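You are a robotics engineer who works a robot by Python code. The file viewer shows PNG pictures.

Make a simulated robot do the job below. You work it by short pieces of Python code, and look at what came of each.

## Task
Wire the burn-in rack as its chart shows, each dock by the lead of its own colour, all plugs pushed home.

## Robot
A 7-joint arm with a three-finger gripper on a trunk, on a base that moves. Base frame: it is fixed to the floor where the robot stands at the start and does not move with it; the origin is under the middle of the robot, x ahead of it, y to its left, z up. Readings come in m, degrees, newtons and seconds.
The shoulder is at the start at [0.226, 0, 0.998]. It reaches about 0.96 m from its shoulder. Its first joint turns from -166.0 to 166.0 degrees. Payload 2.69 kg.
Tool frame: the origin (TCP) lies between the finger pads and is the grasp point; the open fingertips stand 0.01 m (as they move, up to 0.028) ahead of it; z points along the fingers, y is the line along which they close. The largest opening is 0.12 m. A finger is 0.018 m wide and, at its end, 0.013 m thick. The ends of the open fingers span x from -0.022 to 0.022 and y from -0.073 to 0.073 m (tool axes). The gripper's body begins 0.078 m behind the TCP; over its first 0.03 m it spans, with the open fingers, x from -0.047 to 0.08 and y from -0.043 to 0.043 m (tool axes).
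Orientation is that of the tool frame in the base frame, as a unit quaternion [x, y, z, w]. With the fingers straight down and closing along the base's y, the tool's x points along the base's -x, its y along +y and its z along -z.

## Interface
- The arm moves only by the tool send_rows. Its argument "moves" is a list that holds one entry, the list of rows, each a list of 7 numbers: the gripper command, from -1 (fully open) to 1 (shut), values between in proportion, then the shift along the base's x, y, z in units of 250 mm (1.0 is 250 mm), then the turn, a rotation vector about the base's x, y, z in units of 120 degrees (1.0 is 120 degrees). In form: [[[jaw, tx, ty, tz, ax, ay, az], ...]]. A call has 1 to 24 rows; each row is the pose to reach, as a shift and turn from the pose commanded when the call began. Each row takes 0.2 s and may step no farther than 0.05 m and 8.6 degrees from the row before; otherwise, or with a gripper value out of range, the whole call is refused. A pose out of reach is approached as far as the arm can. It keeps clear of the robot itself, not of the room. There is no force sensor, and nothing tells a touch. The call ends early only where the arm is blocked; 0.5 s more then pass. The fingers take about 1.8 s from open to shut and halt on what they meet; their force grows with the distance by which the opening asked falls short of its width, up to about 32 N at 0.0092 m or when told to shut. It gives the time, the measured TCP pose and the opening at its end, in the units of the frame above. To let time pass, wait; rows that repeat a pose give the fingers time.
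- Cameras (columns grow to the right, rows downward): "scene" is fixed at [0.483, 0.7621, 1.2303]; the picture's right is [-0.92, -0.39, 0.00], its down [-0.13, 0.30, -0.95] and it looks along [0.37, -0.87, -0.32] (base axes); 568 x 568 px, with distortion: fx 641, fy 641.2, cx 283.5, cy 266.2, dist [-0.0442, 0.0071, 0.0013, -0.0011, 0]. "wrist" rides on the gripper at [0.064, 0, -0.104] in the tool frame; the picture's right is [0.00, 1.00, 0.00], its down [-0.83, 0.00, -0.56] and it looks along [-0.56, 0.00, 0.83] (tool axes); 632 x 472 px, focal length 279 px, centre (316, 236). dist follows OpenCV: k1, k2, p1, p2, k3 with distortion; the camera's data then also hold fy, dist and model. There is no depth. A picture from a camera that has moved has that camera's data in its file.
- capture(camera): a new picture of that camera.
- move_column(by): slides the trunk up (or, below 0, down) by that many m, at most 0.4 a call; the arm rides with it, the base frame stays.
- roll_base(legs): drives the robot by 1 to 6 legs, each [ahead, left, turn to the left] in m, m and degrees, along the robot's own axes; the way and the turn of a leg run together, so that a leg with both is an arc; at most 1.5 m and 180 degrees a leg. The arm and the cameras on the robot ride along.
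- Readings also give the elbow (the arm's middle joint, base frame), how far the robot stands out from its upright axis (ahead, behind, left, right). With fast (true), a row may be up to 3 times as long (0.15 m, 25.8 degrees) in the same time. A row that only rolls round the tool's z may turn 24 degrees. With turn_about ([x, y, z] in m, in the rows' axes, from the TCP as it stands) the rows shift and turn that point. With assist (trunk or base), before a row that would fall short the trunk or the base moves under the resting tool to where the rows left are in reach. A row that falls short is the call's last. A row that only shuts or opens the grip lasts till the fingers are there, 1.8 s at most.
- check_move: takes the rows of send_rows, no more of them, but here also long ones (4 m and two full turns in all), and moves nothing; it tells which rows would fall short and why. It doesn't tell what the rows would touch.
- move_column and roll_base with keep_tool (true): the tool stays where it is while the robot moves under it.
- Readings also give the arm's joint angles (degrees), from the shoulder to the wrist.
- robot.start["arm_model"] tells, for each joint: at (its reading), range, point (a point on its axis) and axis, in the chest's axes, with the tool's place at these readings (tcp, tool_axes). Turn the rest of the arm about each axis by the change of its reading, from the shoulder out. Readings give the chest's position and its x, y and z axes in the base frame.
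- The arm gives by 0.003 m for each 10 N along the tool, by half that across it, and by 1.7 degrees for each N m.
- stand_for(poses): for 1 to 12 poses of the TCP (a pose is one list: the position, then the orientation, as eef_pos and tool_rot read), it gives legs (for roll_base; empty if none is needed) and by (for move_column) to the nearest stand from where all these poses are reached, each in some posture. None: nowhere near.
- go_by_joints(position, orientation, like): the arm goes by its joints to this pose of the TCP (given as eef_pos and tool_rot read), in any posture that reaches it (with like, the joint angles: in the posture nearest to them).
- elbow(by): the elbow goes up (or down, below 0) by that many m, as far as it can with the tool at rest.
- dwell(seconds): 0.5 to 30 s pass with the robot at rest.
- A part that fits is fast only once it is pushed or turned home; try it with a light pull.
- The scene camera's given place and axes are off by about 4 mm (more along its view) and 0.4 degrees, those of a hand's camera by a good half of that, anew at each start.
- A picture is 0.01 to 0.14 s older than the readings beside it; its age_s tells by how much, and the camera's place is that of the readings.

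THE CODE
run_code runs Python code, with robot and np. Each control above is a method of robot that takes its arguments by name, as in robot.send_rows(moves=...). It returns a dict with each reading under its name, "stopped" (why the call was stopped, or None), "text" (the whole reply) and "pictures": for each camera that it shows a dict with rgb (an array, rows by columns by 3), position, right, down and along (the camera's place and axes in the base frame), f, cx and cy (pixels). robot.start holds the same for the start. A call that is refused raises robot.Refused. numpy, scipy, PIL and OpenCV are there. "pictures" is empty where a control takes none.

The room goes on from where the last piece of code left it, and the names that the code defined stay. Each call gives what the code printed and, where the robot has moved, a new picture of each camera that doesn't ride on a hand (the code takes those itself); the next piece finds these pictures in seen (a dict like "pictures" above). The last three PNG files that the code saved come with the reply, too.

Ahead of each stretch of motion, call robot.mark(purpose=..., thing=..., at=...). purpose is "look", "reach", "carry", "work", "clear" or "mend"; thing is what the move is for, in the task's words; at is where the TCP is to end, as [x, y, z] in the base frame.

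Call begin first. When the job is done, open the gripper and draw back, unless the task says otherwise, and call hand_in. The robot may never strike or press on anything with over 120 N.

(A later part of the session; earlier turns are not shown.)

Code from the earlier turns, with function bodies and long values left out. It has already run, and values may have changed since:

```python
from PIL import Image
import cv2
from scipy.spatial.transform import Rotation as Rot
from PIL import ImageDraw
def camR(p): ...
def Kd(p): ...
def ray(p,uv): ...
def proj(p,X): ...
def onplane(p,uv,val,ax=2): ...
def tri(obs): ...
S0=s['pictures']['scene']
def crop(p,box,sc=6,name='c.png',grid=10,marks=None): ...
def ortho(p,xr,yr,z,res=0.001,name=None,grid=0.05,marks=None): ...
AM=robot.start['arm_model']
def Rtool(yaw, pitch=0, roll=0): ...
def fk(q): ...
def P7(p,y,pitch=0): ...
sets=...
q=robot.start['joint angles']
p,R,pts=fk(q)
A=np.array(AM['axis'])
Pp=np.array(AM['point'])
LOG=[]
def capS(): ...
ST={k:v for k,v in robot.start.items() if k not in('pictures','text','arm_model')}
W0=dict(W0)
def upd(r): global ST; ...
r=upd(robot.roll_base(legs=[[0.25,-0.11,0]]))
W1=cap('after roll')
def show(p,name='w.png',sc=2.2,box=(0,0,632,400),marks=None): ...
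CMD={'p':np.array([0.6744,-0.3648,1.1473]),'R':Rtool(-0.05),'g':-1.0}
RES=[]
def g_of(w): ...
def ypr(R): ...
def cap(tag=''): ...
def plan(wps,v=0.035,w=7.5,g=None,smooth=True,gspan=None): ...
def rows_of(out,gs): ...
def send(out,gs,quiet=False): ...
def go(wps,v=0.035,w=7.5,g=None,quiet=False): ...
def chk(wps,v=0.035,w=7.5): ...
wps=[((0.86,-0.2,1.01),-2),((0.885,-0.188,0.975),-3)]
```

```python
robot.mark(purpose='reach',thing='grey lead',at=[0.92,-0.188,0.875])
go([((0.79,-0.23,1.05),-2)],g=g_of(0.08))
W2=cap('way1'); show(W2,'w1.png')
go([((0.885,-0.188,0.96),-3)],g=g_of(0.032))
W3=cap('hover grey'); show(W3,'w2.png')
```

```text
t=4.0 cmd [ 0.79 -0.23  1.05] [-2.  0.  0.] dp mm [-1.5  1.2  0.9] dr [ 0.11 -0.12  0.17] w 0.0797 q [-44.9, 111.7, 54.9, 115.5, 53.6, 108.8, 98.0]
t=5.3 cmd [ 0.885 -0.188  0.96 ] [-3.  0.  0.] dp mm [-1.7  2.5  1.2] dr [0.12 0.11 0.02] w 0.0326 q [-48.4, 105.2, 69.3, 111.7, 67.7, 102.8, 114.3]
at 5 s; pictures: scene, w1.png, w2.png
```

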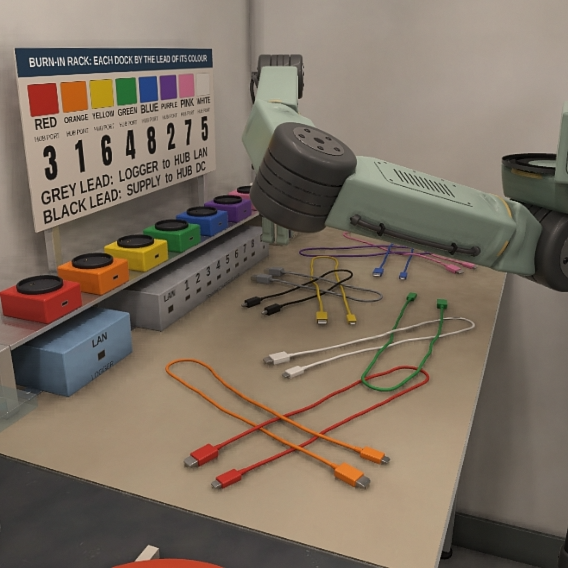

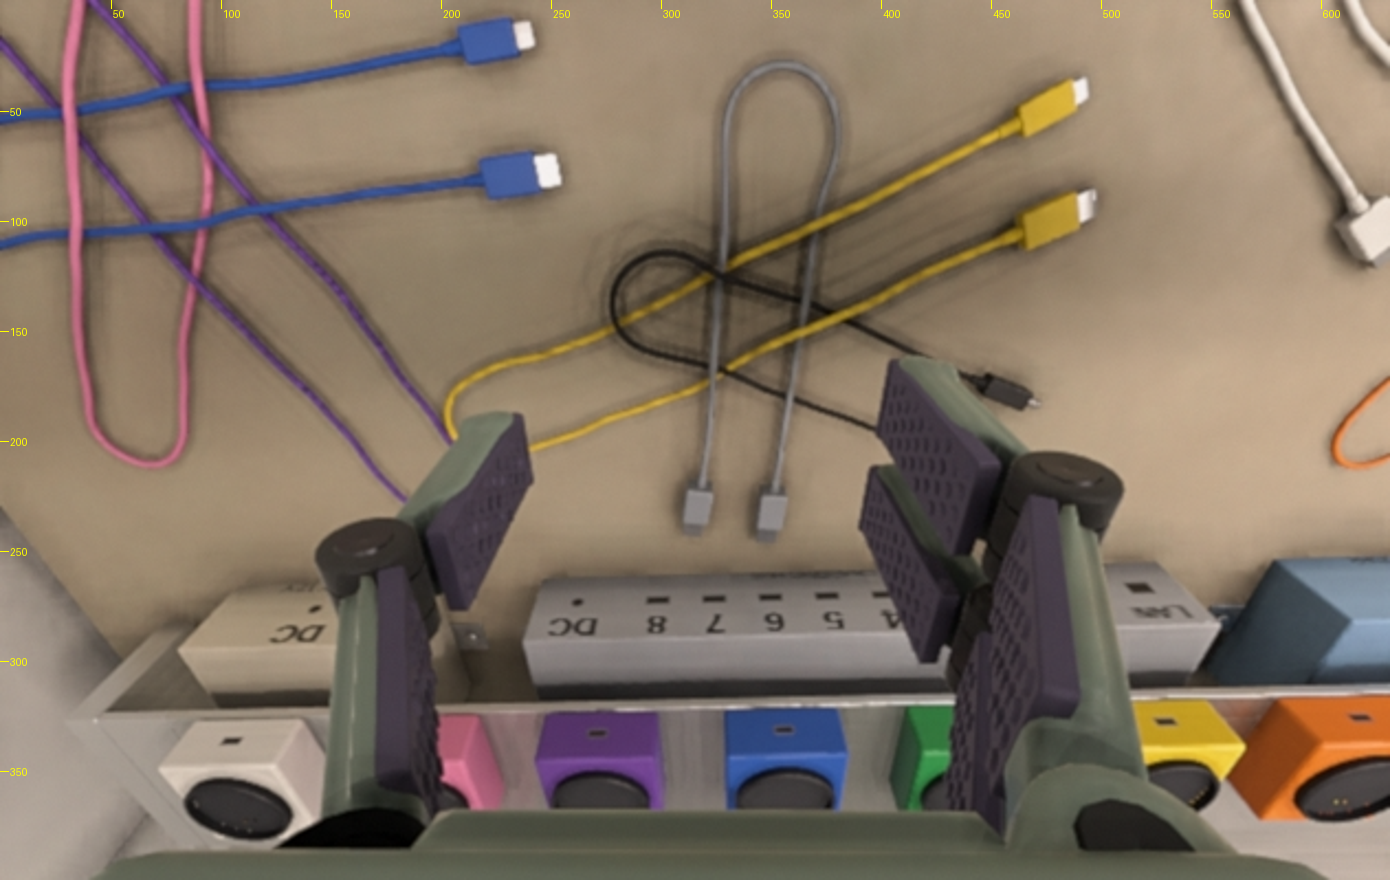

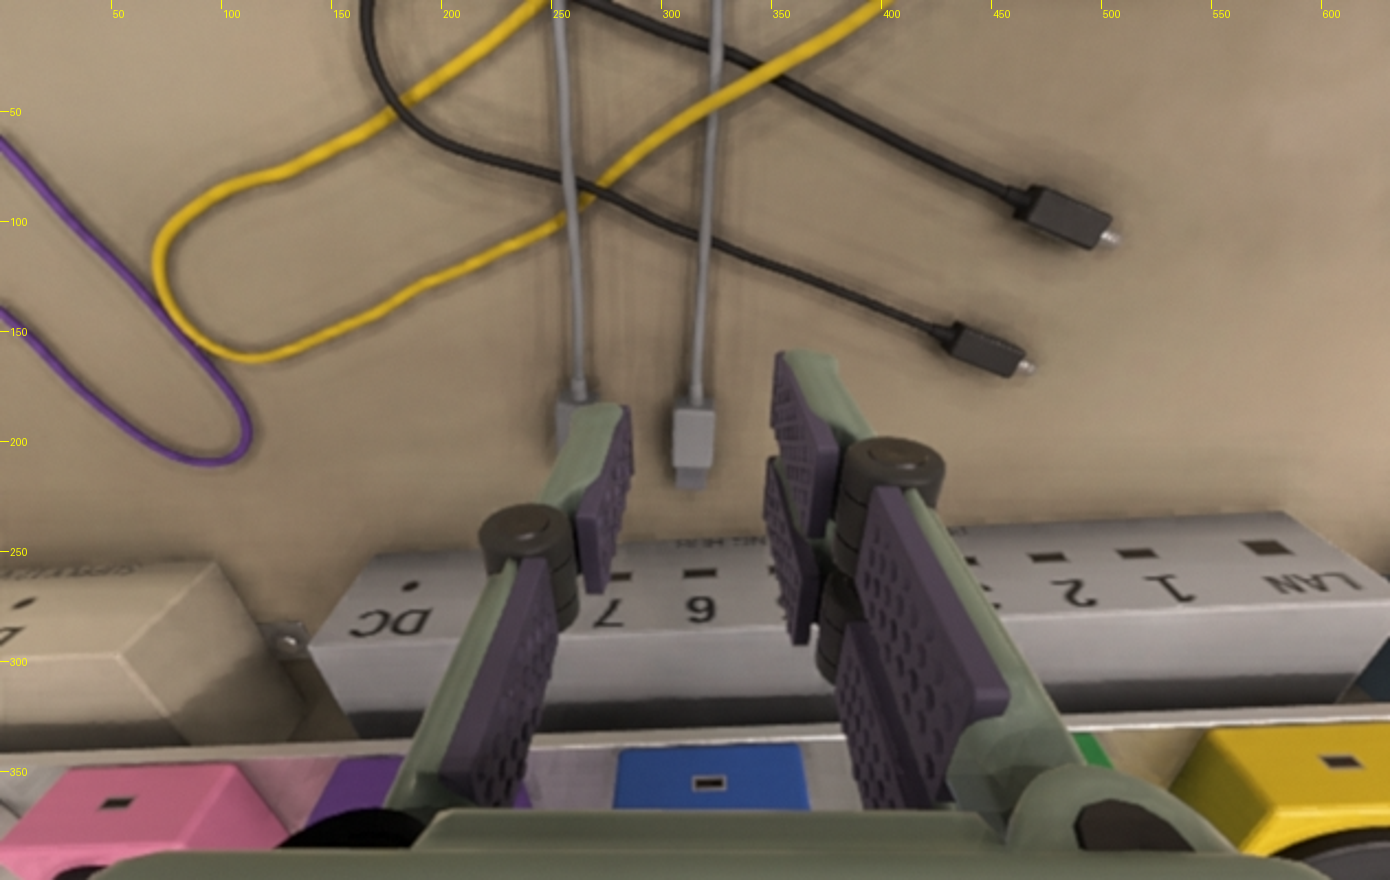

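```python
PORT={'LAN':[0.969,0.032,0.870],'DC':[0.972,-0.306,0.870],'sup':[0.973,-0.469,0.870],'log':[0.967,0.194,0.870]}
for i in range(8): PORT[str(i+1)]=[0.970,-0.016-0.0343*i,0.870]
COL=['red','orange','yellow','green','blue','purple','pink','white']
for i,c in enumerate(COL): PORT[c]=[1.012,0.2-0.1*i,0.935]
PORT={k:np.array(v) for k,v in PORT.items()}
def psize(k):
    if k in('LAN','log'): return 0.0125,0.009
    if k in('DC','sup'): return 0.006,0.006
    if k in COL: return 0.009,0.0035
    return 0.013,0.0052
def blob(p,uv,k,cam=None,it=4,pad=2.3,ret=False):
    cam=cam or p
    w,h=psize(k); X=PORT[k]
    quad=proj(cam,[X+[0,a*w/2,b*h/2] for a,b in((-1,-1),(1,-1),(1,1),(-1,1))])-proj(cam,X)
    I=p['rgb'].astype(float); I=I.max(2) if k in COL else I.mean(2)
    uv=np.array(uv,float)
    for _ in range(it):
        q=(quad+uv).astype('f4')
        x0,y0=np.floor(q.min(0)-6).astype(int);x1,y1=np.ceil(q.max(0)+7).astype(int)
        if x0<0 or y0<0 or x1>I.shape[1] or y1>I.shape[0]: return None
        xs,ys=np.meshgrid(np.arange(x0,x1),np.arange(y0,y1))
        D=-np.array([cv2.pointPolygonTest(q,(float(a),float(b)),True) for a,b in zip(xs.ravel(),ys.ravel())]).reshape(xs.shape)
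        J=I[y0:y1,x0:x1]; ring=(D>pad)&(D<pad+1.6)
        A=np.c_[np.ones(ring.sum()),xs[ring]-uv[0],ys[ring]-uv[1]]
        c=np.linalg.lstsq(A,J[ring],rcond=None)[0]; rs=np.std(A@c-J[ring])
        bg=c[0]+c[1]*(xs-uv[0])+c[2]*(ys-uv[1])
        dk=bg-J; mx=dk[D<pad].max()
        wt=np.clip((dk-0.2*mx)/(0.55*mx+1e-6),0,1)*np.clip(pad+.5-D,0,1)
        if wt.sum()<1e-3: return None
        uv=np.array([(wt*xs).sum(),(wt*ys).sum()])/wt.sum()
    return uv,mx,rs,wt.sum()/abs(cv2.contourArea(quad.astype('f4')))
init={0:{'LAN':(437,362),'1':(416,362),'2':(401,362),'3':(386.5,362),'4':(372,362),'5':(357.5,362),'6':(343,362),'7':(328,362),'8':(314,362),'DC':(293,362),'sup':(223.5,362)},
1:{'sup':(259,286),'DC':(346.5,285.5),'8':(373,285.5),'7':(391.5,285.5),'6':(410,285.5),'5':(428.5,285),'log':(617,285),'white':(242.5,328.5),'pink':(301.5,328.5),'purple':(360.5,328.5),'blue':(419,328),'orange':(597,328)},
2:{'sup':(142.5,276),'DC':(262,273),'8':(298.5,272),'7':(324,271.5),'6':(350,271),'5':(375.5,270.5),'LAN':(517,266.5),'white':(105,336.5),'purple':(271,333),'blue':(356,331),'yellow':(529,327.5),'orange':(618,325.5)},
3:{'sup':(10.5,274),'DC':(186,266),'6':(317.5,260),'2':(475.5,253),'1':(516,251),'LAN':(576,248.5),'pink':(53,364.5),'blue':(321.5,355.5),'yellow':(609.5,346)}}
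sinit={'LAN':(170.3,308),'1':(187.3,297),'2':(198.3,289.5),'3':(208.5,282.5),'4':(218.5,276),'5':(227.7,270),'6':(236.5,264),'7':(245,258.5),'8':(252.8,253.3),'DC':(263.5,246.5),'sup':(294,226.3),'log':(101,355),
'red':(64.3,302.5),'orange':(115,276.7),'yellow':(156.3,255.5),'green':(190.7,237.7),'blue':(219.5,223),'purple':(244.5,210.5),'pink':(265.5,199.5),'white':(284.5,190)}
OBS={}
for i,d in list(init.items())+[('S',sinit)]:
    p=S0 if i=='S' else LOG[i]; OBS[i]={}
    for k,uv in d.items():
        b=blob(p,uv,k,pad=1.8 if i in('S',0) else 2.3)
        if b: OBS[i][k]=b[0]; print(i,k,b[0].round(2),(b[0]-uv).round(1),np.round(b[1:],2))
crop(W3,(270,150,370,280),9,'c1.png',10)
crop(W3,(420,70,540,185),9,'c2.png',10)
```

```text
0 LAN [436.82 362.27] [-0.2  0.3] [92.55  1.12  0.87]
0 1 [415.73 362.19] [-0.3  0.2] [73.34  1.12  1.12]
0 2 [401.15 362.19] [0.1 0.2] [71.27  1.12  1.12]
0 3 [386.54 362.21] [0.  0.2] [68.92  1.23  1.12]
0 4 [371.95 362.22] [-0.   0.2] [67.07  1.17  1.13]
0 5 [357.43 362.23] [-0.1  0.2] [65.62  1.22  1.11]
0 6 [342.78 362.25] [-0.2  0.2] [64.33  1.48  1.1 ]
0 7 [328.34 362.26] [0.3 0.3] [63.56  1.36  1.08]
0 8 [313.68 362.26] [-0.3  0.3] [63.73  1.17  1.11]
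0 DC [292.84 362.27] [-0.2  0.3] [57.78  0.98  0.92]
0 sup [223.61 362.3 ] [0.1 0.3] [69.79  1.23  0.98]
1 sup [259.36 285.94] [ 0.4 -0.1] [78.38  2.95  0.81]
1 DC [346.87 285.67] [0.4 0.2] [59.07  1.78  0.88]
1 8 [373.41 285.54] [0.4 0. ] [52.42  2.45  1.08]
1 7 [391.79 285.49] [ 0.3 -0. ] [51.66  2.5   1.05]
1 6 [410.28 285.44] [ 0.3 -0.1] [54.69  2.68  1.07]
1 5 [428.74 285.38] [0.2 0.4] [60.89  2.54  1.07]
1 log [617.84 284.76] [ 0.8 -0.2] [86.04  1.85  0.9 ]
1 white [242.49 328.72] [-0.   0.2] [82.57  1.66  1.45]
1 pink [301.41 328.63] [-0.1  0.1] [63.99  1.01  1.42]
1 purple [360.39 328.51] [-0.1  0. ] [33.45  1.58  1.2 ]
1 blue [419.59 328.48] [0.6 0.5] [38.93  1.68  1.41]
1 orange [597.75 327.93] [ 0.8 -0.1] [84.41  0.86  1.47]
2 sup [142.74 276.4 ] [0.2 0.4] [92.72  2.33  0.87]
2 DC [262.15 273.35] [0.2 0.3] [77.24  1.29  0.83]
2 8 [298.71 272.35] [0.2 0.4] [77.59  1.37  1.06]
2 7 [324.29 271.78] [0.3 0.3] [79.18  1.44  1.03]
2 6 [349.83 271.04] [-0.2  0. ] [80.05  2.29  0.98]
2 5 [375.58 270.38] [ 0.1 -0.1] [77.73  1.44  1.08]
2 LAN [517.7  266.81] [0.7 0.3] [92.65  1.54  0.97]
2 white [104.81 336.35] [-0.2 -0.1] [128.32   1.09   1.24]
2 purple [271.15 332.92] [ 0.2 -0.1] [52.57  1.25  1.13]
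2 blue [356.05 331.18] [0.1 0.2] [75.17  1.7   1.04]
2 yellow [529.46 327.59] [0.5 0.1] [123.09   1.2    1.29]
2 orange [618.06 325.73] [0.1 0.2] [126.3    1.51   1.28]
3 DC [186.22 266.09] [0.2 0.1] [80.53  0.93  0.8 ]
3 6 [317.84 260.16] [0.3 0.2] [82.61  1.27  0.97]
3 2 [476.06 253.03] [0.6 0. ] [90.2   1.38  1.02]
3 1 [516.49 251.22] [0.5 0.2] [90.06  1.11  1.12]
3 LAN [575.71 248.59] [-0.3  0.1] [89.26  1.48  1.08]
3 pink [ 52.72 364.62] [-0.3  0.1] [135.38   3.43   1.25]
3 blue [322.02 355.56] [0.5 0.1] [94.31  3.05  0.85]
3 yellow [609.28 345.84] [-0.2 -0.2] [136.75   5.25   1.4 ]
S LAN [170.23 308.39] [-0.1  0.4] [83.32  1.43  1.  ]
S 1 [187.33 297.09] [0.  0.1] [77.68  1.19  1.07]
S 2 [198.31 289.79] [0.  0.3] [75.46  1.49  1.05]
S 3 [208.6 282.9] [0.1 0.4] [71.28  1.74  1.05]
S 4 [218.39 276.45] [-0.1  0.5] [72.43  1.62  1.1 ]
S 5 [227.77 270.15] [0.1 0.2] [72.87  1.42  1.05]
S 6 [236.35 264.53] [-0.1  0.5] [62.2   1.64  1.18]
S 7 [244.96 258.84] [-0.   0.3] [62.65  1.7   1.07]
S 8 [252.88 253.48] [0.1 0.2] [63.92  1.74  1.19]
S DC [263.48 246.53] [-0.  0.] [43.59  1.52  1.44]
S sup [294.   226.24] [ 0.  -0.1] [69.89  1.85  0.98]
S log [101.   354.52] [-0.  -0.5] [85.62  1.41  1.04]
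S red [ 64.29 302.81] [-0.   0.3] [104.02   3.04   0.95]
S orange [115.1  276.82] [0.1 0.1] [139.     1.55   1.12]
S yellow [156.38 255.69] [0.1 0.2] [139.01   0.95   1.19]
S green [190.95 238.01] [0.3 0.3] [64.56  0.81  0.82]
S blue [219.66 223.42] [0.2 0.4] [59.26  1.19  0.88]
S purple [244.66 210.62] [0.2 0.1] [38.24  0.88  1.16]
S pink [265.7  199.85] [0.2 0.3] [68.29  0.92  1.39]
S white [284.54 190.29] [0.  0.3] [82.38  1.15  1.65]
at 5 s; pictures: c1.png, c2.png
```

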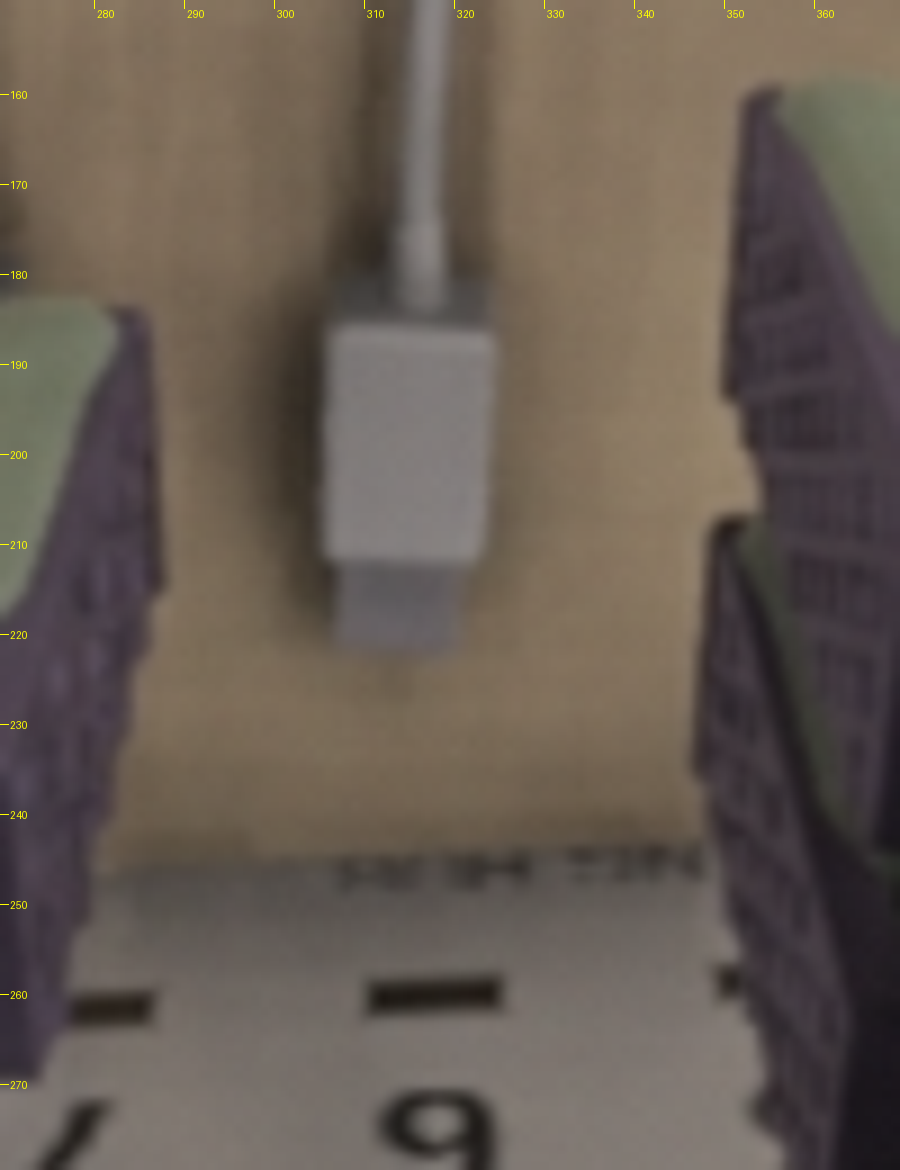

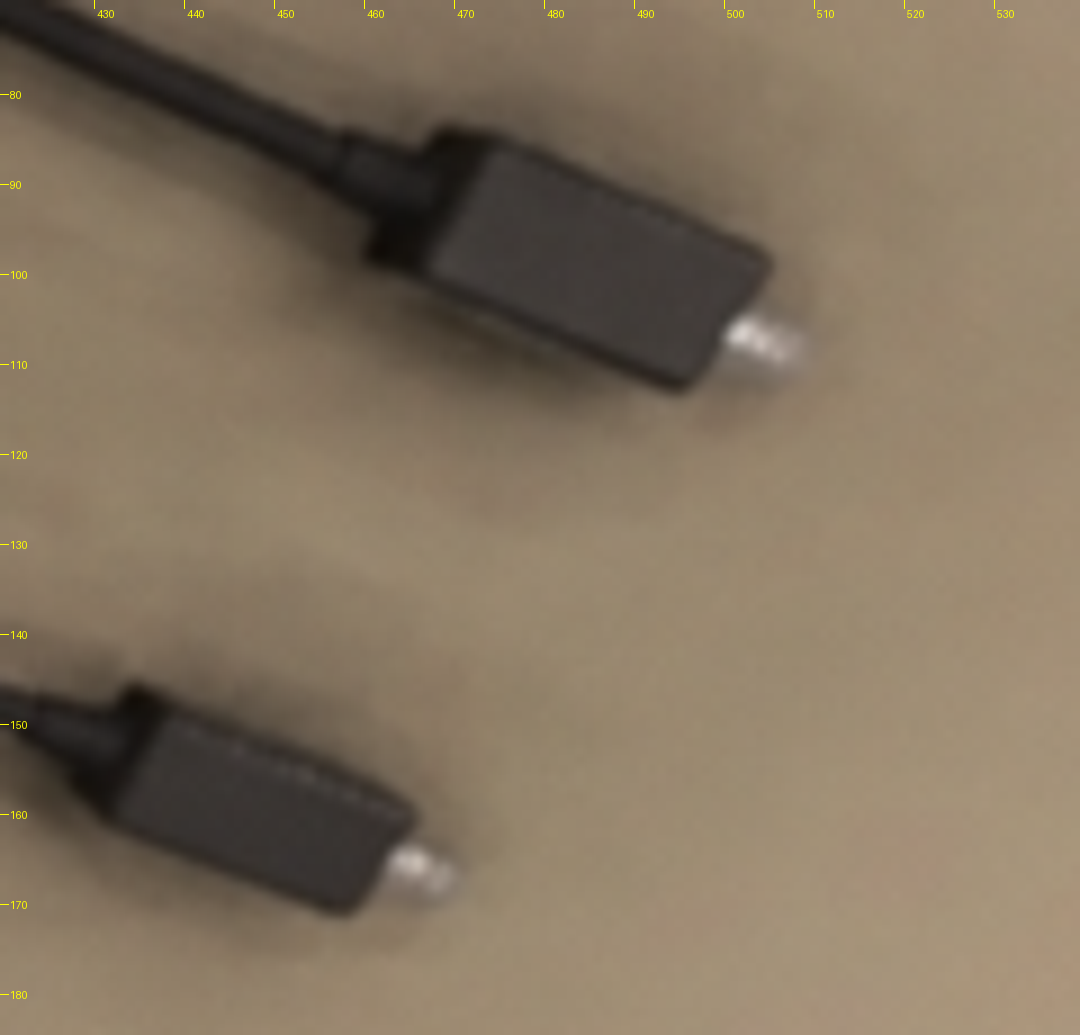

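```python
from scipy.optimize import least_squares
M0p=np.array([0.064,0,-0.104])
ang=np.arctan2(0.5549,0.8319)
M0R=np.array([[0,1,0],[-np.cos(ang),0,-np.sin(ang)],[-np.sin(ang),0,np.cos(ang)]]).T
def read_pose(p):
    # tool pose from the two independent readings
    Rc=camR(p)@M0R.T; p1=np.array(p['position'])-Rc@M0p
    Re=Rot.from_quat(p['st']['tool_rot']); p2=np.array(p['st']['eef_pos'])
    return (p1+p2)/2, Rot.concatenate([Rot.from_matrix(Rc),Re]).mean(), p1-p2
for p in LOG: 
    a,b,c=read_pose(p); print(p['idx'],(a-p['cp'])*1000,(b*p['cR'].inv()).as_rotvec(degrees=True),c*1000)
MOUNT=np.zeros(6); INTR=np.array([279.3,315.5,235.5])
def mkcam(tp,tR,mount=None,intr=None,rgb=None):
    m=MOUNT if mount is None else mount; i=INTR if intr is None else intr
    Rm=tR.as_matrix() if isinstance(tR,Rot) else tR
    R=Rm@Rot.from_rotvec(m[3:]).as_matrix()@M0R
    return dict(position=tp+Rm@(M0p+m[:3]),right=R[:,0],down=R[:,1],along=R[:,2],f=i[0],cx=i[1],cy=i[2],rgb=rgb,R=R)
def fproj(c,X):
    Xc=(np.array(X)-c['position'])@c['R']; return np.stack([c['f']*Xc[...,0]/Xc[...,2]+c['cx'],c['f']*Xc[...,1]/Xc[...,2]+c['cy']],-1)
def rack(r):
    psi,x0,y0,sp,zh,dl,zl,dd,zd,xs,ys,xl,yl,xd,zk=r[:15]; yd=r[15:23]
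    L={}
    for i in range(8): L[str(i+1)]=(0,-sp*i,zh)
    L['LAN']=(0,dl,zh+zl);L['DC']=(0,dd,zh+zd);L['sup']=(xs,ys,zh+zd);L['log']=(xl,yl,zh+zl)
    for i,c in enumerate(COL): L[c]=(xd,yd[i],zk)
    c,s_=np.cos(psi),np.sin(psi)
    return {k:np.array([x0+c*a-s_*b,y0+s_*a+c*b,z]) for k,(a,b,z) in L.items()}
RK=np.r_[0,0.970,-0.016,0.0343,0.870,0.048,0,-0.29,0,0,-0.453,0,0.21,0.042,0.935,0.216-0.1*np.arange(8)]
SC=np.zeros(6)
def scam(sc):
    R=Rot.from_rotvec(sc[3:]).as_matrix()@camR(S0); d=dict(S0); d.update(position=S0['position']+sc[:3],right=R[:,0],down=R[:,1],along=R[:,2]); return d
def BA(ids,verbose=True):
    global RK,SC,MOUNT,INTR,PORT
    pri={i:read_pose(LOG[i])[:2] for i in ids}
    def f(x):
        P=rack(x[:23]); m=x[23:29]; sc=x[29:35]; it=x[35:38]; out=[]
        ks=list(OBS['S']); out.append(((proj(scam(sc),[P[k] for k in ks])-np.array([OBS['S'][k] for k in ks]))/0.15).ravel())
        for j,i in enumerate(ids):
            d=x[38+6*j:44+6*j]; c=mkcam(pri[i][0]+d[:3],Rot.from_rotvec(d[3:])*pri[i][1],m,it)
            ks=list(OBS[i]); out.append(((fproj(c,[P[k] for k in ks])-np.array([OBS[i][k] for k in ks]))/0.12).ravel())
            out.append(d[:3]/0.0006);out.append(d[3:]/np.radians(0.12))
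        out+= [m[:3]/0.002,m[3:]/np.radians(0.25),sc[:3]/0.004,sc[3:]/np.radians(0.4),(it-[279.3,315.7,235.7])/[0.3,0.3,0.3]]
        return np.concatenate(out)
    x0=np.r_[RK,MOUNT,SC,INTR,np.zeros(6*len(ids))]
    s=least_squares(f,x0,loss='soft_l1',f_scale=2,x_scale='jac')
    x=s.x; RK=x[:23];MOUNT=x[23:29];SC=x[29:35];INTR=x[35:38];PORT=rack(RK)
    sd=np.sqrt(np.diag(np.linalg.inv(s.jac.T@s.jac)))
    for j,i in enumerate(ids):
        d=x[38+6*j:44+6*j]; LOG[i]['tp']=pri[i][0]+d[:3];LOG[i]['tR']=Rot.from_rotvec(d[3:])*pri[i][1]
        c=mkcam(LOG[i]['tp'],LOG[i]['tR']); ks=list(OBS[i]); e=fproj(c,[PORT[k] for k in ks])-np.array([OBS[i][k] for k in ks])
        if verbose: print(i,'rms',np.sqrt((e**2).mean()).round(3),'tp-cmd',((LOG[i]['tp']-LOG[i]['cp'])*1000).round(1),(LOG[i]['tR']*LOG[i]['cR'].inv()).as_rotvec(degrees=True).round(2))
    print('rack',RK,'\nsd',sd[:23]*1000,'\nmount',MOUNT[:3]*1000,np.degrees(MOUNT[3:]),'sd',sd[23:26]*1000,np.degrees(sd[26:29]),'\nscene',SC[:3]*1000,np.degrees(SC[3:]),'intr',INTR,'cost',s.cost,len(s.fun))
BA([0,1,2,3])
def C(p): return mkcam(p['tp'],p['tR'],rgb=p['rgb'])
for k,v in PORT.items(): print(k,v)
```

```text
0 [0.0852 0.1571 0.2411] [0.0064 0.0079 0.1302] [ 0.9704  1.9142 -0.7177]
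1 [-0.1386 -0.1002 -0.1929] [ 0.0026 -0.0064  0.0778] [-0.4772 -1.2004 -1.3858]
2 [-0.6864  1.1994  1.0908] [ 0.024  -0.1829  0.2839] [ 1.6272 -0.0012  0.3815]
3 [-1.8454  1.9013  0.6423] [0.1204 0.0597 0.1131] [-0.2907 -1.1973 -1.1154]
0 rms 0.029 tp-cmd [0.4 0.1 0.2] [-0.01 -0.04  0.13]
1 rms 0.031 tp-cmd [-0.5  0.2  0.1] [0.06 0.   0.13]
2 rms 0.028 tp-cmd [-0.5  1.1  1. ] [-0.03 -0.17  0.31]
3 rms 0.026 tp-cmd [-2.   1.7  0.5] [0.12 0.09 0.09]
rack [ 0.0099  0.9713 -0.0195  0.0341  0.8732  0.0492  0.0001 -0.2874  0.0001  0.0001 -0.4495 -0.0002  0.2115  0.03    0.9453  0.2316  0.1312  0.031  -0.0698
 -0.1692 -0.2694 -0.3694 -0.4695] 
sd [2.4659 2.0571 2.0428 0.0647 2.0204 0.1691 0.1119 0.5345 0.1289 0.1938 0.8189 0.2474 0.5128 0.2354 2.022  0.5645 0.3716 0.2093 0.5052 0.3349 0.5077 0.6925
 0.8722] 
mount [-0.5412 -0.9463 -0.0954] [ 0.1317 -0.0467 -0.1879] sd [1.8687 1.923  1.8216] [0.068  0.1326 0.1251] 
scene [-1.5924  4.1194 -0.4285] [-0.2941 -0.2425 -0.0984] intr [279.2642 315.6944 235.6147] cost 9.9759433075613 165
1 [ 0.9713 -0.0195  0.8732]
2 [ 0.9716 -0.0535  0.8732]
3 [ 0.972  -0.0876  0.8732]
4 [ 0.9723 -0.1216  0.8732]
5 [ 0.9726 -0.1557  0.8732]
6 [ 0.973  -0.1898  0.8732]
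7 [ 0.9733 -0.2238  0.8732]
8 [ 0.9737 -0.2579  0.8732]
LAN [0.9708 0.0297 0.8733]
DC [ 0.9741 -0.3068  0.8732]
sup [ 0.9758 -0.469   0.8732]
log [0.969  0.192  0.8733]
red [0.999  0.2124 0.9453]
orange [1.     0.112  0.9453]
yellow [1.001  0.0118 0.9453]
green [ 1.002  -0.0889  0.9453]
blue [ 1.0029 -0.1884  0.9453]
purple [ 1.0039 -0.2885  0.9453]
pink [ 1.0049 -0.3886  0.9453]
white [ 1.0059 -0.4886  0.9453]
at 5 s; pictures: none, as the robot has not moved
```

```python
_rack=rack
def rack(r):
    r=np.array(r); r[3]=0.034; r[6]=r[8]=0; r[9]=r[11]=0; r[15:23]=r[15]-0.1*np.arange(8); return _rack(r)
import inspect
def BA(ids,verbose=True):
    global RK,SC,MOUNT,INTR,PORT
    pri={i:read_pose(LOG[i])[:2] for i in ids}
    RK0=RK.copy()
    def f(x):
        P=rack(x[:23]); m=x[23:29]; sc=x[29:35]; it=x[35:38]; out=[(x[:23]-RK0)/0.05]
        ks=list(OBS['S']); out.append(((proj(scam(sc),[P[k] for k in ks])-np.array([OBS['S'][k] for k in ks]))/0.1).ravel())
        for j,i in enumerate(ids):
            d=x[38+6*j:44+6*j]; c=mkcam(pri[i][0]+d[:3],Rot.from_rotvec(d[3:])*pri[i][1],m,it)
            ks=list(OBS[i]); out.append(((fproj(c,[P[k] for k in ks])-np.array([OBS[i][k] for k in ks]))/0.06).ravel())
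            out.append(d[:3]/0.0005);out.append(d[3:]/np.radians(0.1))
        out+= [m[:3]/0.002,m[3:]/np.radians(0.25),sc[:3]/0.004,sc[3:]/np.radians(0.4),(it-[279.3,315.7,235.7])/[0.3,0.3,0.3]]
        return np.concatenate(out)
    x0=np.r_[RK,MOUNT,SC,INTR,np.zeros(6*len(ids))]
    s=least_squares(f,x0,loss='soft_l1',f_scale=2,x_scale='jac')
    x=s.x; RK=x[:23];MOUNT=x[23:29];SC=x[29:35];INTR=x[35:38];PORT=rack(RK)
    sd=np.sqrt(np.diag(np.linalg.inv(s.jac.T@s.jac)))
    for j,i in enumerate(ids):
        d=x[38+6*j:44+6*j]; LOG[i]['tp']=pri[i][0]+d[:3];LOG[i]['tR']=Rot.from_rotvec(d[3:])*pri[i][1]
        c=mkcam(LOG[i]['tp'],LOG[i]['tR']); ks=list(OBS[i]); e=fproj(c,[PORT[k] for k in ks])-np.array([OBS[i][k] for k in ks])
        if verbose: print(i,'rms',np.sqrt((e**2).mean()).round(3),'tp-cmd',((LOG[i]['tp']-LOG[i]['cp'])*1000).round(1),(LOG[i]['tR']*LOG[i]['cR'].inv()).as_rotvec(degrees=True).round(2))
    print('rack',RK[[0,1,2,4,5,7,10,12,13,14,15]],'\nmount',MOUNT[:3]*1000,np.degrees(MOUNT[3:]),'sd',sd[23:26]*1000,np.degrees(sd[26:29]),'\nscene',SC[:3]*1000,np.degrees(SC[3:]),'intr',INTR,'cost',s.cost,len(s.fun))
BA([0,1,2,3])
def mosaic(ims,name,cols=3):
    w=max(i.width for i in ims);h=max(i.height for i in ims);rows=(len(ims)+cols-1)//cols
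    M=Image.new('RGB',(w*min(cols,len(ims)),h*rows))
    for k,i in enumerate(ims): M.paste(i,((k%cols)*w,(k//cols)*h))
    M.save(name)
mosaic([crop(W2,(205,0,265,45),10,None),crop(W2,(205,55,265,100),10,None),crop(W2,(448,25,508,70),10,None),crop(W2,(448,77,508,122),10,None),crop(W2,(303,208,363,253),10,None),crop(W2,(425,155,485,200),10,None)],'c1.png',2)
crop(W3,(0,225,220,345),6.5,'c2.png',10)
crop(W3,(450,215,632,370),7,'c3.png',10)
```

```text
0 rms 0.03 tp-cmd [0.7 0.  0.1] [-0.01 -0.05  0.11]
1 rms 0.034 tp-cmd [-0.6  0.4  0. ] [ 0.04 -0.02  0.11]
2 rms 0.029 tp-cmd [-0.5  1.1  1. ] [-0.03 -0.16  0.31]
3 rms 0.026 tp-cmd [-2.1  1.6  0.6] [0.13 0.1  0.11]
rack [ 0.0114  0.9708 -0.0194  0.8736  0.0491 -0.2869 -0.449   0.2111  0.03    0.9455  0.2311] 
mount [-0.5302 -0.6184 -0.1119] [ 0.1548 -0.0354 -0.2394] sd [1.8282 1.8246 1.8035] [0.0514 0.1159 0.1058] 
scene [-1.1004  1.9639 -0.5285] [-0.3115 -0.1673 -0.0464] intr [279.3285 315.6775 235.4609] cost 28.52698398030966 188
at 5 s; pictures: c1.png, c2.png, c3.png
```

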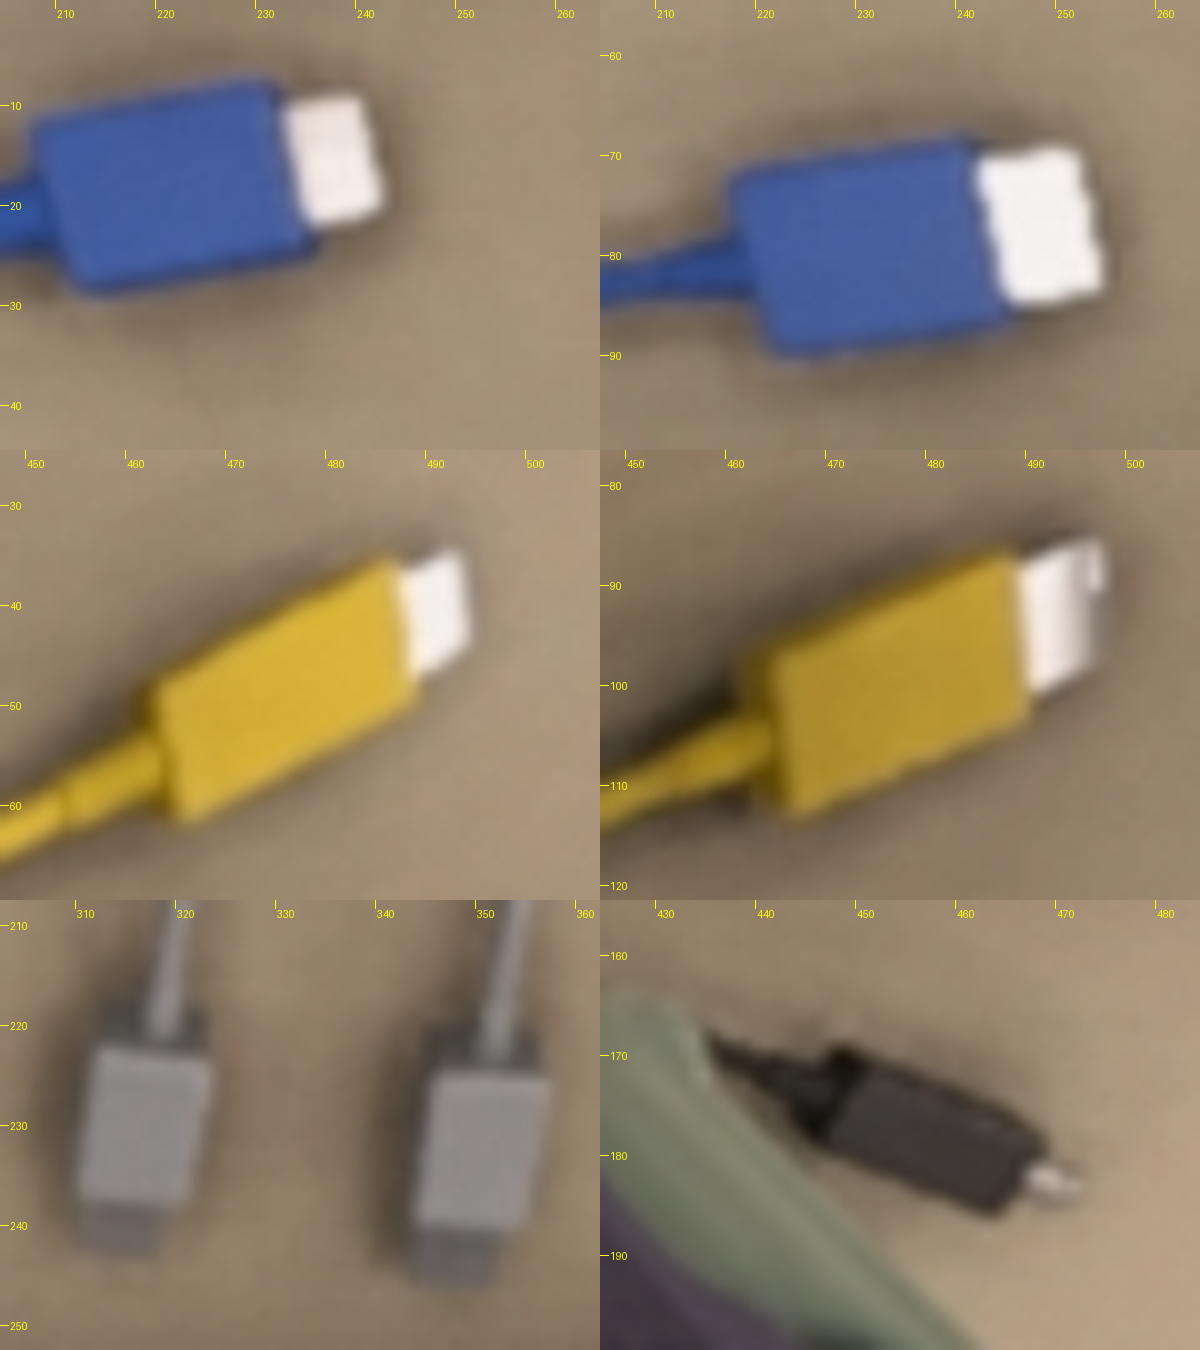

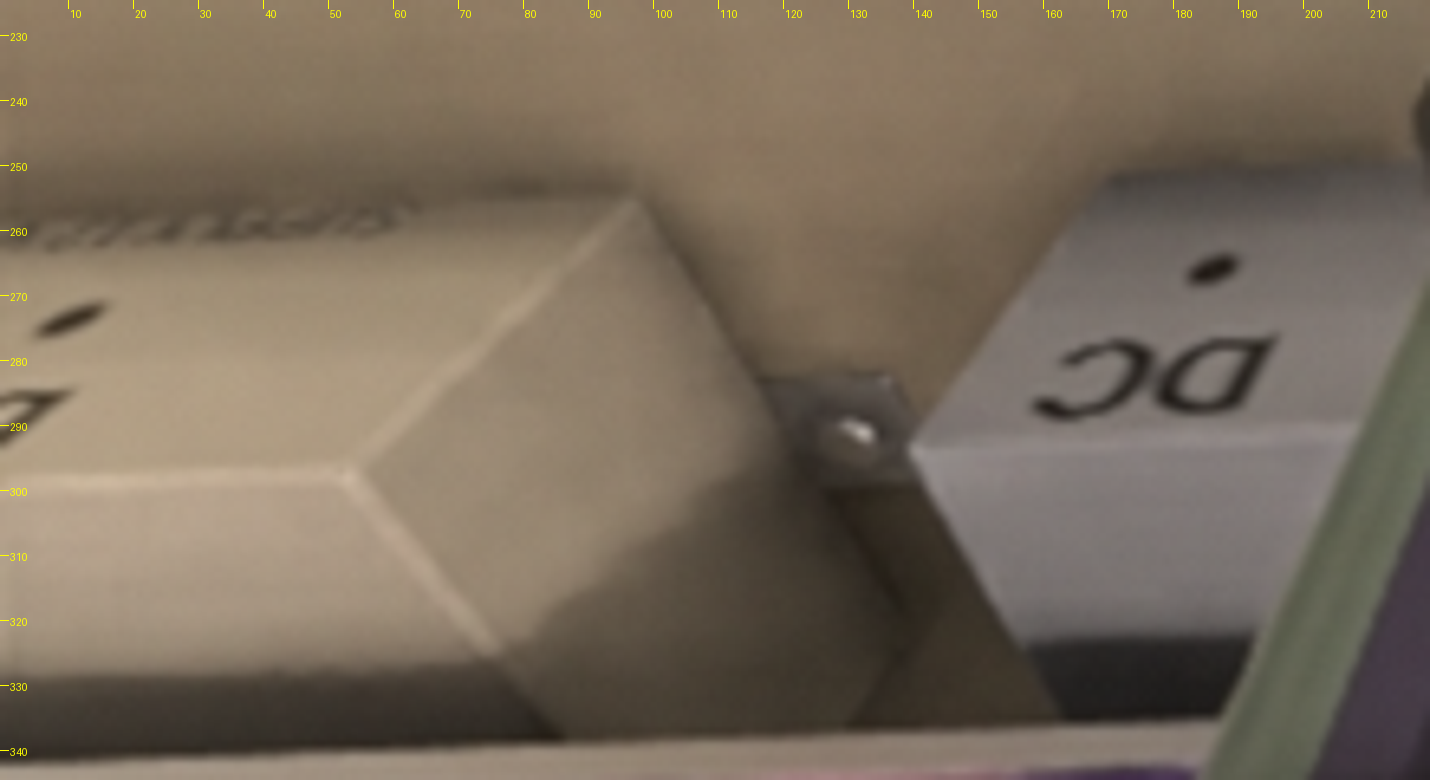

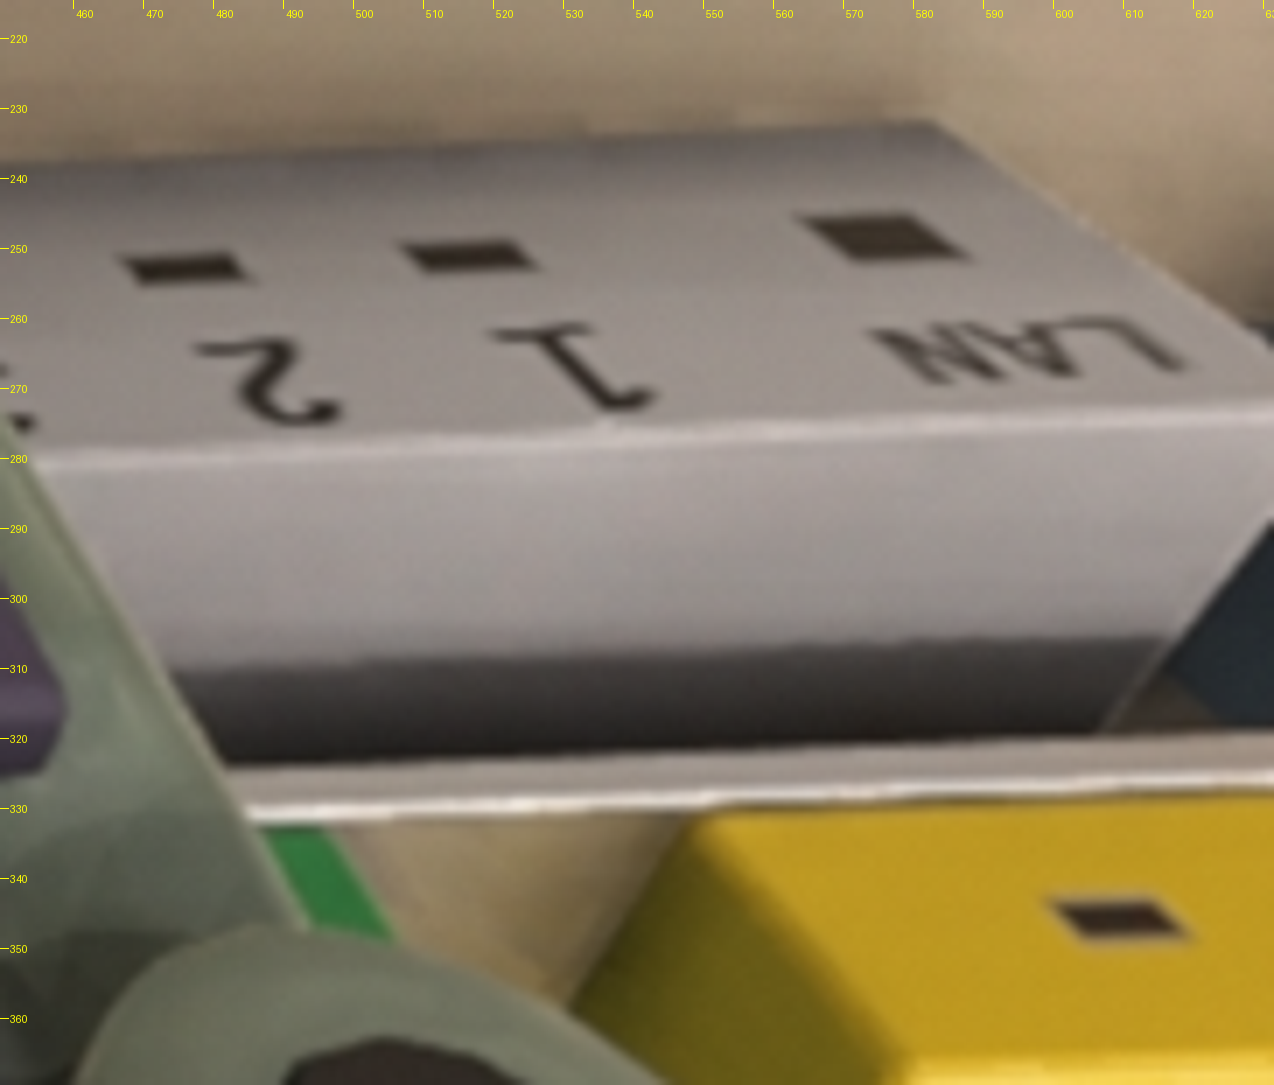

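```python
from scipy.ndimage import map_coordinates,gaussian_filter1d
def rackdir(): return np.array([np.cos(RK[0]),np.sin(RK[0]),0]),np.array([-np.sin(RK[0]),np.cos(RK[0]),0])
def onface(c,uv,k='1'):
    n,_=rackdir(); o,r=ray(c,uv); return o+r*np.dot(PORT[k]-o,n)/np.dot(r,n)
def samp(img,uv):
    return np.stack([map_coordinates(img[...,c],[uv[...,1],uv[...,0]],order=3,mode='nearest',prefilter=False) for c in range(3)],-1)
from scipy.ndimage import spline_filter
_SP={}
def spl(rgb):
    k=id(rgb)
    if k not in _SP: _SP[k]=(rgb,np.stack([spline_filter(rgb[...,c].astype(float),3) for c in range(3)],-1))
    return _SP[k][1]
def edge_meas(rgb,a,b,rng=2.5,sig=None):
    img=spl(rgb); a=np.array(a,float);b=np.array(b,float); L=np.linalg.norm(b-a); t=(b-a)/L; n=np.array([-t[1],t[0]])
    ss=np.linspace(0,1,max(3,int(L)+1)); ds=np.arange(-rng-1,rng+1.01,0.1)
    uv=a+ss[:,None,None]*(b-a)+ds[None,:,None]*n
    pr=samp(img,uv).mean(0); g=np.linalg.norm(gaussian_filter1d(pr,3,axis=0,order=1,mode='nearest'),axis=1)*10
    pk=[i for i in range(8,len(ds)-8) if g[i]>=g[i-1] and g[i]>g[i+1]]
    if not pk: return None
    sig=sig or rng*0.7
    i=max(pk,key=lambda i:g[i]*np.exp(-ds[i]**2/2/sig**2))
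    d=ds[i]+0.05*(g[i-1]-g[i+1])/(g[i-1]-2*g[i]+g[i+1])
    return (a+b)/2+d*n,n,g[i],d
for p,segs in [(W3,[((470,237),(500,236)),((530,234),(570,232.5)),((175,251),(210,250)),((285,246.5),(305,245.5))]),(W2,[((255,263),(280,262)),((300,261.5),(330,260.7)),((505,256),(520,255.6))]),(W1,[((335,277),(370,277))])]:
    for a,b in segs:
        e=edge_meas(p['rgb'],a,b); print(p['idx'],e[2:],onface(C(p),e[0]))
SCAM=scam(SC)
print(onface(SCAM,(160.5,330)),onface(SCAM,(68,395.5)), onface(C(W3),(535,276)))
print('grey',tri([(C(W3),(315,186)),(C(W2),(351.5,224.5))]),tri([(C(W3),(314.2,211.8)),(C(W2),(349.7,240.3))]),tri([(C(W3),(313.5,222)),(C(W2),(348,246))]))
```

```text
3 (np.float64(17.60844813520017), np.float64(-0.3450042112502042)) [ 0.9709 -0.0337  0.8492]
3 (np.float64(21.22731205978718), np.float64(-0.1478508553984887)) [0.9703 0.0252 0.8491]
3 (np.float64(6.8693382648377455), np.float64(-0.7696635868613253)) [ 0.9741 -0.3098  0.849 ]
3 (np.float64(9.91448981845539), np.float64(-1.0073045994903822)) [ 0.973  -0.2109  0.8491]
2 (np.float64(15.661891274552456), np.float64(-1.008481162936829)) [ 0.974  -0.3028  0.8488]
2 (np.float64(17.913546779629005), np.float64(-0.7658412505151903)) [ 0.9732 -0.2358  0.8491]
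2 (np.float64(12.589768834630966), np.float64(-0.6992831544043059)) [0.9701 0.0371 0.8491]
1 (np.float64(24.89547242835975), np.float64(-0.4854468915964508)) [ 0.9739 -0.2933  0.8488]
[0.9699 0.0584 0.8512] [0.9676 0.2568 0.8506] [ 0.9708 -0.0238  0.9046]
grey (array([ 0.9094, -0.1887,  0.8588]), [0.0001, 0.0001]) (array([ 0.9303, -0.1904,  0.8631]), [0.0001, 0.0001]) (array([ 0.9429, -0.1916,  0.8581]), [0.0001, 0.0001])
at 5 s; pictures: none, as the robot has not moved
```

```python
ZT=RK[4]-0.025
DIM={'A':[0.024,0.016,0.008,0.012,0.012,0.0045],'C':[0.022,0.012,0.007,0.008,0.0083,0.0026],'RJ':[0.024,0.014,0.012,0.015,0.0117,0.008],'DC':[0.026,0.011,0.011,0.0095,0.0055,0.0055]}
def Rp(ypr_): return Rot.from_euler('ZYX',[ypr_[0],-ypr_[1],ypr_[2]],degrees=True).as_matrix()
def plug_edges(D,kind=None):
    L,W,H,Ls,Ws,Hs=D; w=W/2;h=H/2;ws=Ws/2;hs=Hs/2
    return {'tl':[(-L,w,h),(0,w,h)],'tr':[(-L,-w,h),(0,-w,h)],'tf':[(0,-w,h),(0,w,h)],'tb':[(-L,-w,h),(-L,w,h)],
     'bl':[(-L,w,-h),(0,w,-h)],'br':[(-L,-w,-h),(0,-w,-h)],'bb':[(-L,-w,-h),(-L,w,-h)],
     'sl':[(0.25*Ls,ws,hs),(Ls*.9,ws,hs)],'sr':[(0.25*Ls,-ws,hs),(Ls*.9,-ws,hs)],'sf':[(Ls,-ws,hs),(Ls,ws,hs)]}
def anyproj(c,X): return fproj(c,X) if 'R' in c else proj(c,X)
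def vis_edges(c,pose,D,use):
    R=Rp(pose[3:]); o=(np.array(c['position'])-pose[:3])@R; E=plug_edges(D); out=[]
    for k in use:
        if k=='bl' and o[1]<D[1]/2+0.3*o[2]: continue
        if k=='br' and -o[1]<D[1]/2+0.3*o[2]: continue
        if k=='bb' and -o[0]<D[0]+0.3*o[2]: continue
        if k=='tl' and D[1]/2<o[1]<D[1]/2+0.12*o[2]: pass
        out.append(k)
    return out
def fit_plug(cams,pose,D,free=(0,1,3),freeD=(),use=('tl','tr','tf','tb'),rngs=(3,2,1.2,1.0),prior=None,zrest=False,skip=(),verbose=False):
    pose=np.array(pose,float);D=np.array(D,float);free=list(free);freeD=list(freeD)
    scl=np.array([1e-3]*3+[1.]*3)
    for rng in rngs:
        ms=[];R=Rp(pose[3:]);E=plug_edges(D)
        for ci,c in enumerate(cams):
            for k in vis_edges(c,pose,D,use):
                if (ci,k) in skip or k in skip: continue
                a,b=np.array(E[k])
                segs=[(0.12,0.5),(0.5,0.88)] if k in('tl','tr','bl','br') else [(0.2,0.8)]
                for s0,s1 in segs:
                    uv=anyproj(c,pose[:3]+np.array([a+(b-a)*s0,a+(b-a)*s1])@R.T)
                    if uv.min()<3 or uv[:,0].max()>c['rgb'].shape[1]-4: continue
                    e=edge_meas(c['rgb'],uv[0],uv[1],rng)
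                    if e is not None: ms.append((ci,k,(s0+s1)/2,e[0],e[1],min(1,e[2]/12)))
        def un(x):
            p=pose.copy();d=D.copy();p[free]+=x[:len(free)]*scl[free];d[freeD]+=x[len(free):]*1e-3
            if zrest: p[2]=ZT+d[2]/2
            return p,d
        def f(x,raw=False):
            p,d=un(x);R=Rp(p[3:]);E=plug_edges(d);o=[]
            for ci,k,s_,m,n,wt in ms:
                a,b=np.array(E[k]); o.append(np.dot(anyproj(cams[ci],p[:3]+R@(a+(b-a)*s_))-m,n)*(1 if raw else wt/0.2))
            if raw: return np.array(o)
            if prior is not None: o+=list(((p-prior[0])/prior[1]))
            return np.r_[o,x*0.02]
        s=least_squares(f,np.zeros(len(free)+len(freeD)),loss='soft_l1')
        res=f(s.x,True); pose,D=un(s.x)
    if verbose: print('  ',[(m[0],m[1],round(float(r),2)) for m,r in zip(ms,res)])
    return pose,D,float(np.sqrt((res**2).mean()))
def overlay(c,pose,D,sc=9,half=32,name=None,extra=None):
    R=Rp(pose[3:]); ctr=anyproj(c,pose[:3]+R@np.array([-0.005,0,0]))
    x0,y0=int(ctr[0]-half),int(ctr[1]-half)
    im=crop(c,(x0,y0,x0+2*half,y0+2*half),sc,None); d=ImageDraw.Draw(im)
    for k,e in plug_edges(D).items():
        uv=(anyproj(c,pose[:3]+np.array(e)@R.T)-[x0,y0]+.5)*sc
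        d.line(list(uv.ravel()),fill=(0,255,255) if k[0]!='b' else (255,0,255))
    if extra is not None:
        for m in np.array(extra).reshape(-1,3):
            X,Y=(anyproj(c,m)-[x0,y0]+.5)*sc; d.line([X-6,Y,X+6,Y],fill=(0,255,0));d.line([X,Y-6,X,Y+6],fill=(0,255,0))
    if name: im.save(name)
    return im
def guess(c,uv_front,uv_back,kind):
    D=DIM[kind]; a=onplane(c,uv_front,ZT+D[2]); b=onplane(c,uv_back,ZT+D[2])
    print('len',np.linalg.norm(a-b).round(4)); return np.r_[a[:2],ZT+D[2]/2,np.degrees(np.arctan2(*(a-b)[1::-1])),0,0]
ims=[]
for nm,kind,c0,f_,b_,cams in [('blueA','A',C(W2),(243.5,77),(219,81),[C(W2),C(W1),C(W0)]),('blueC','C',C(W2),(234,16),(209.5,20),[C(W2),C(W1),C(W0)]),('grey1','RJ',C(W3),(314.2,211.8),(315,186),[C(W3),C(W2),C(W1)]),('blk','DC',C(W3),(501,106),(471,93),[C(W3),C(W2)])]:
    g0=guess(c0,f_,b_,kind)
    p,D,e=fit_plug([c0],g0,DIM[kind],freeD=(0,1),zrest=True)
    p,D,e=fit_plug(cams,p,D,freeD=(0,1,2),zrest=True,verbose=True,rngs=(1.5,1,1))
    print(nm,p,D*1000,e); ims+= [overlay(cams[0],p,D,7),overlay(SCAM,p,D,14,16)]
mosaic(ims,'c1.png',4)
```

```text
len 0.0237
   [(0, 'tl', 0.32), (0, 'tl', -0.03), (0, 'tr', -0.45), (0, 'tr', 0.5), (0, 'tf', -0.04), (0, 'tb', 0.04), (1, 'tl', -0.21), (1, 'tl', -0.42), (1, 'tr', 0.05), (1, 'tr', -0.24), (1, 'tf', 0.42), (1, 'tb', -0.36), (2, 'tl', 0.1), (2, 'tl', 0.01), (2, 'tr', 0.1), (2, 'tr', 0.09), (2, 'tf', -0.35), (2, 'tb', 0.3)]
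blueA [ 0.747  -0.2967  0.8519 97.0479  0.      0.    ] [22.9906 15.4386  6.6552 12.     12.      4.5   ] 0.27827137940561564
len 0.0215
   [(0, 'tl', 0.17), (0, 'tl', 0.17), (0, 'tr', -0.11), (0, 'tr', -0.13), (0, 'tf', -0.12), (0, 'tb', -0.01), (1, 'tl', -0.52), (1, 'tl', -0.5), (1, 'tr', 0.1), (1, 'tr', 0.15), (1, 'tf', 0.24), (1, 'tb', -0.08), (2, 'tl', -0.16), (2, 'tl', -0.24), (2, 'tr', 0.34), (2, 'tr', 0.44), (2, 'tf', 0.01), (2, 'tb', 0.15)]
blueC [ 0.7018 -0.2976  0.851  96.4428  0.      0.    ] [21.1927 12.4355  4.871   8.      8.3     2.6   ] 0.2504130502338486
len 0.0231
   [(0, 'tl', -0.02), (0, 'tl', 0.03), (0, 'tr', -0.17), (0, 'tr', 0.02), (0, 'tf', -0.0), (0, 'tb', 0.02), (1, 'tl', 0.05), (1, 'tl', -0.16), (1, 'tr', 0.18), (1, 'tr', 0.24), (1, 'tf', -0.08), (1, 'tb', -0.1), (2, 'tl', 0.47), (2, 'tl', -0.24), (2, 'tr', -0.14), (2, 'tr', -0.07), (2, 'tf', 0.12), (2, 'tb', 0.09)]
grey1 [ 0.9315 -0.1905  0.8548 -5.246   0.      0.    ] [23.1261 14.8055 12.4192 15.     11.7     8.    ] 0.16615438249269399
len 0.024
   [(0, 'tl', -0.18), (0, 'tl', -0.03), (0, 'tr', 0.21), (0, 'tr', 0.06), (0, 'tf', -0.05), (0, 'tb', -0.04), (1, 'tl', 0.38), (1, 'tl', 0.18), (1, 'tr', -0.65), (1, 'tr', -0.67), (1, 'tf', 0.09), (1, 'tb', 0.06)]
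blk [ 0.8581 -0.0574  0.8513 67.9447  0.      0.    ] [24.9831 10.9296  5.3845  9.5     5.5     5.5   ] 0.3082500748599171
at 5 s; pictures: c1.png
```

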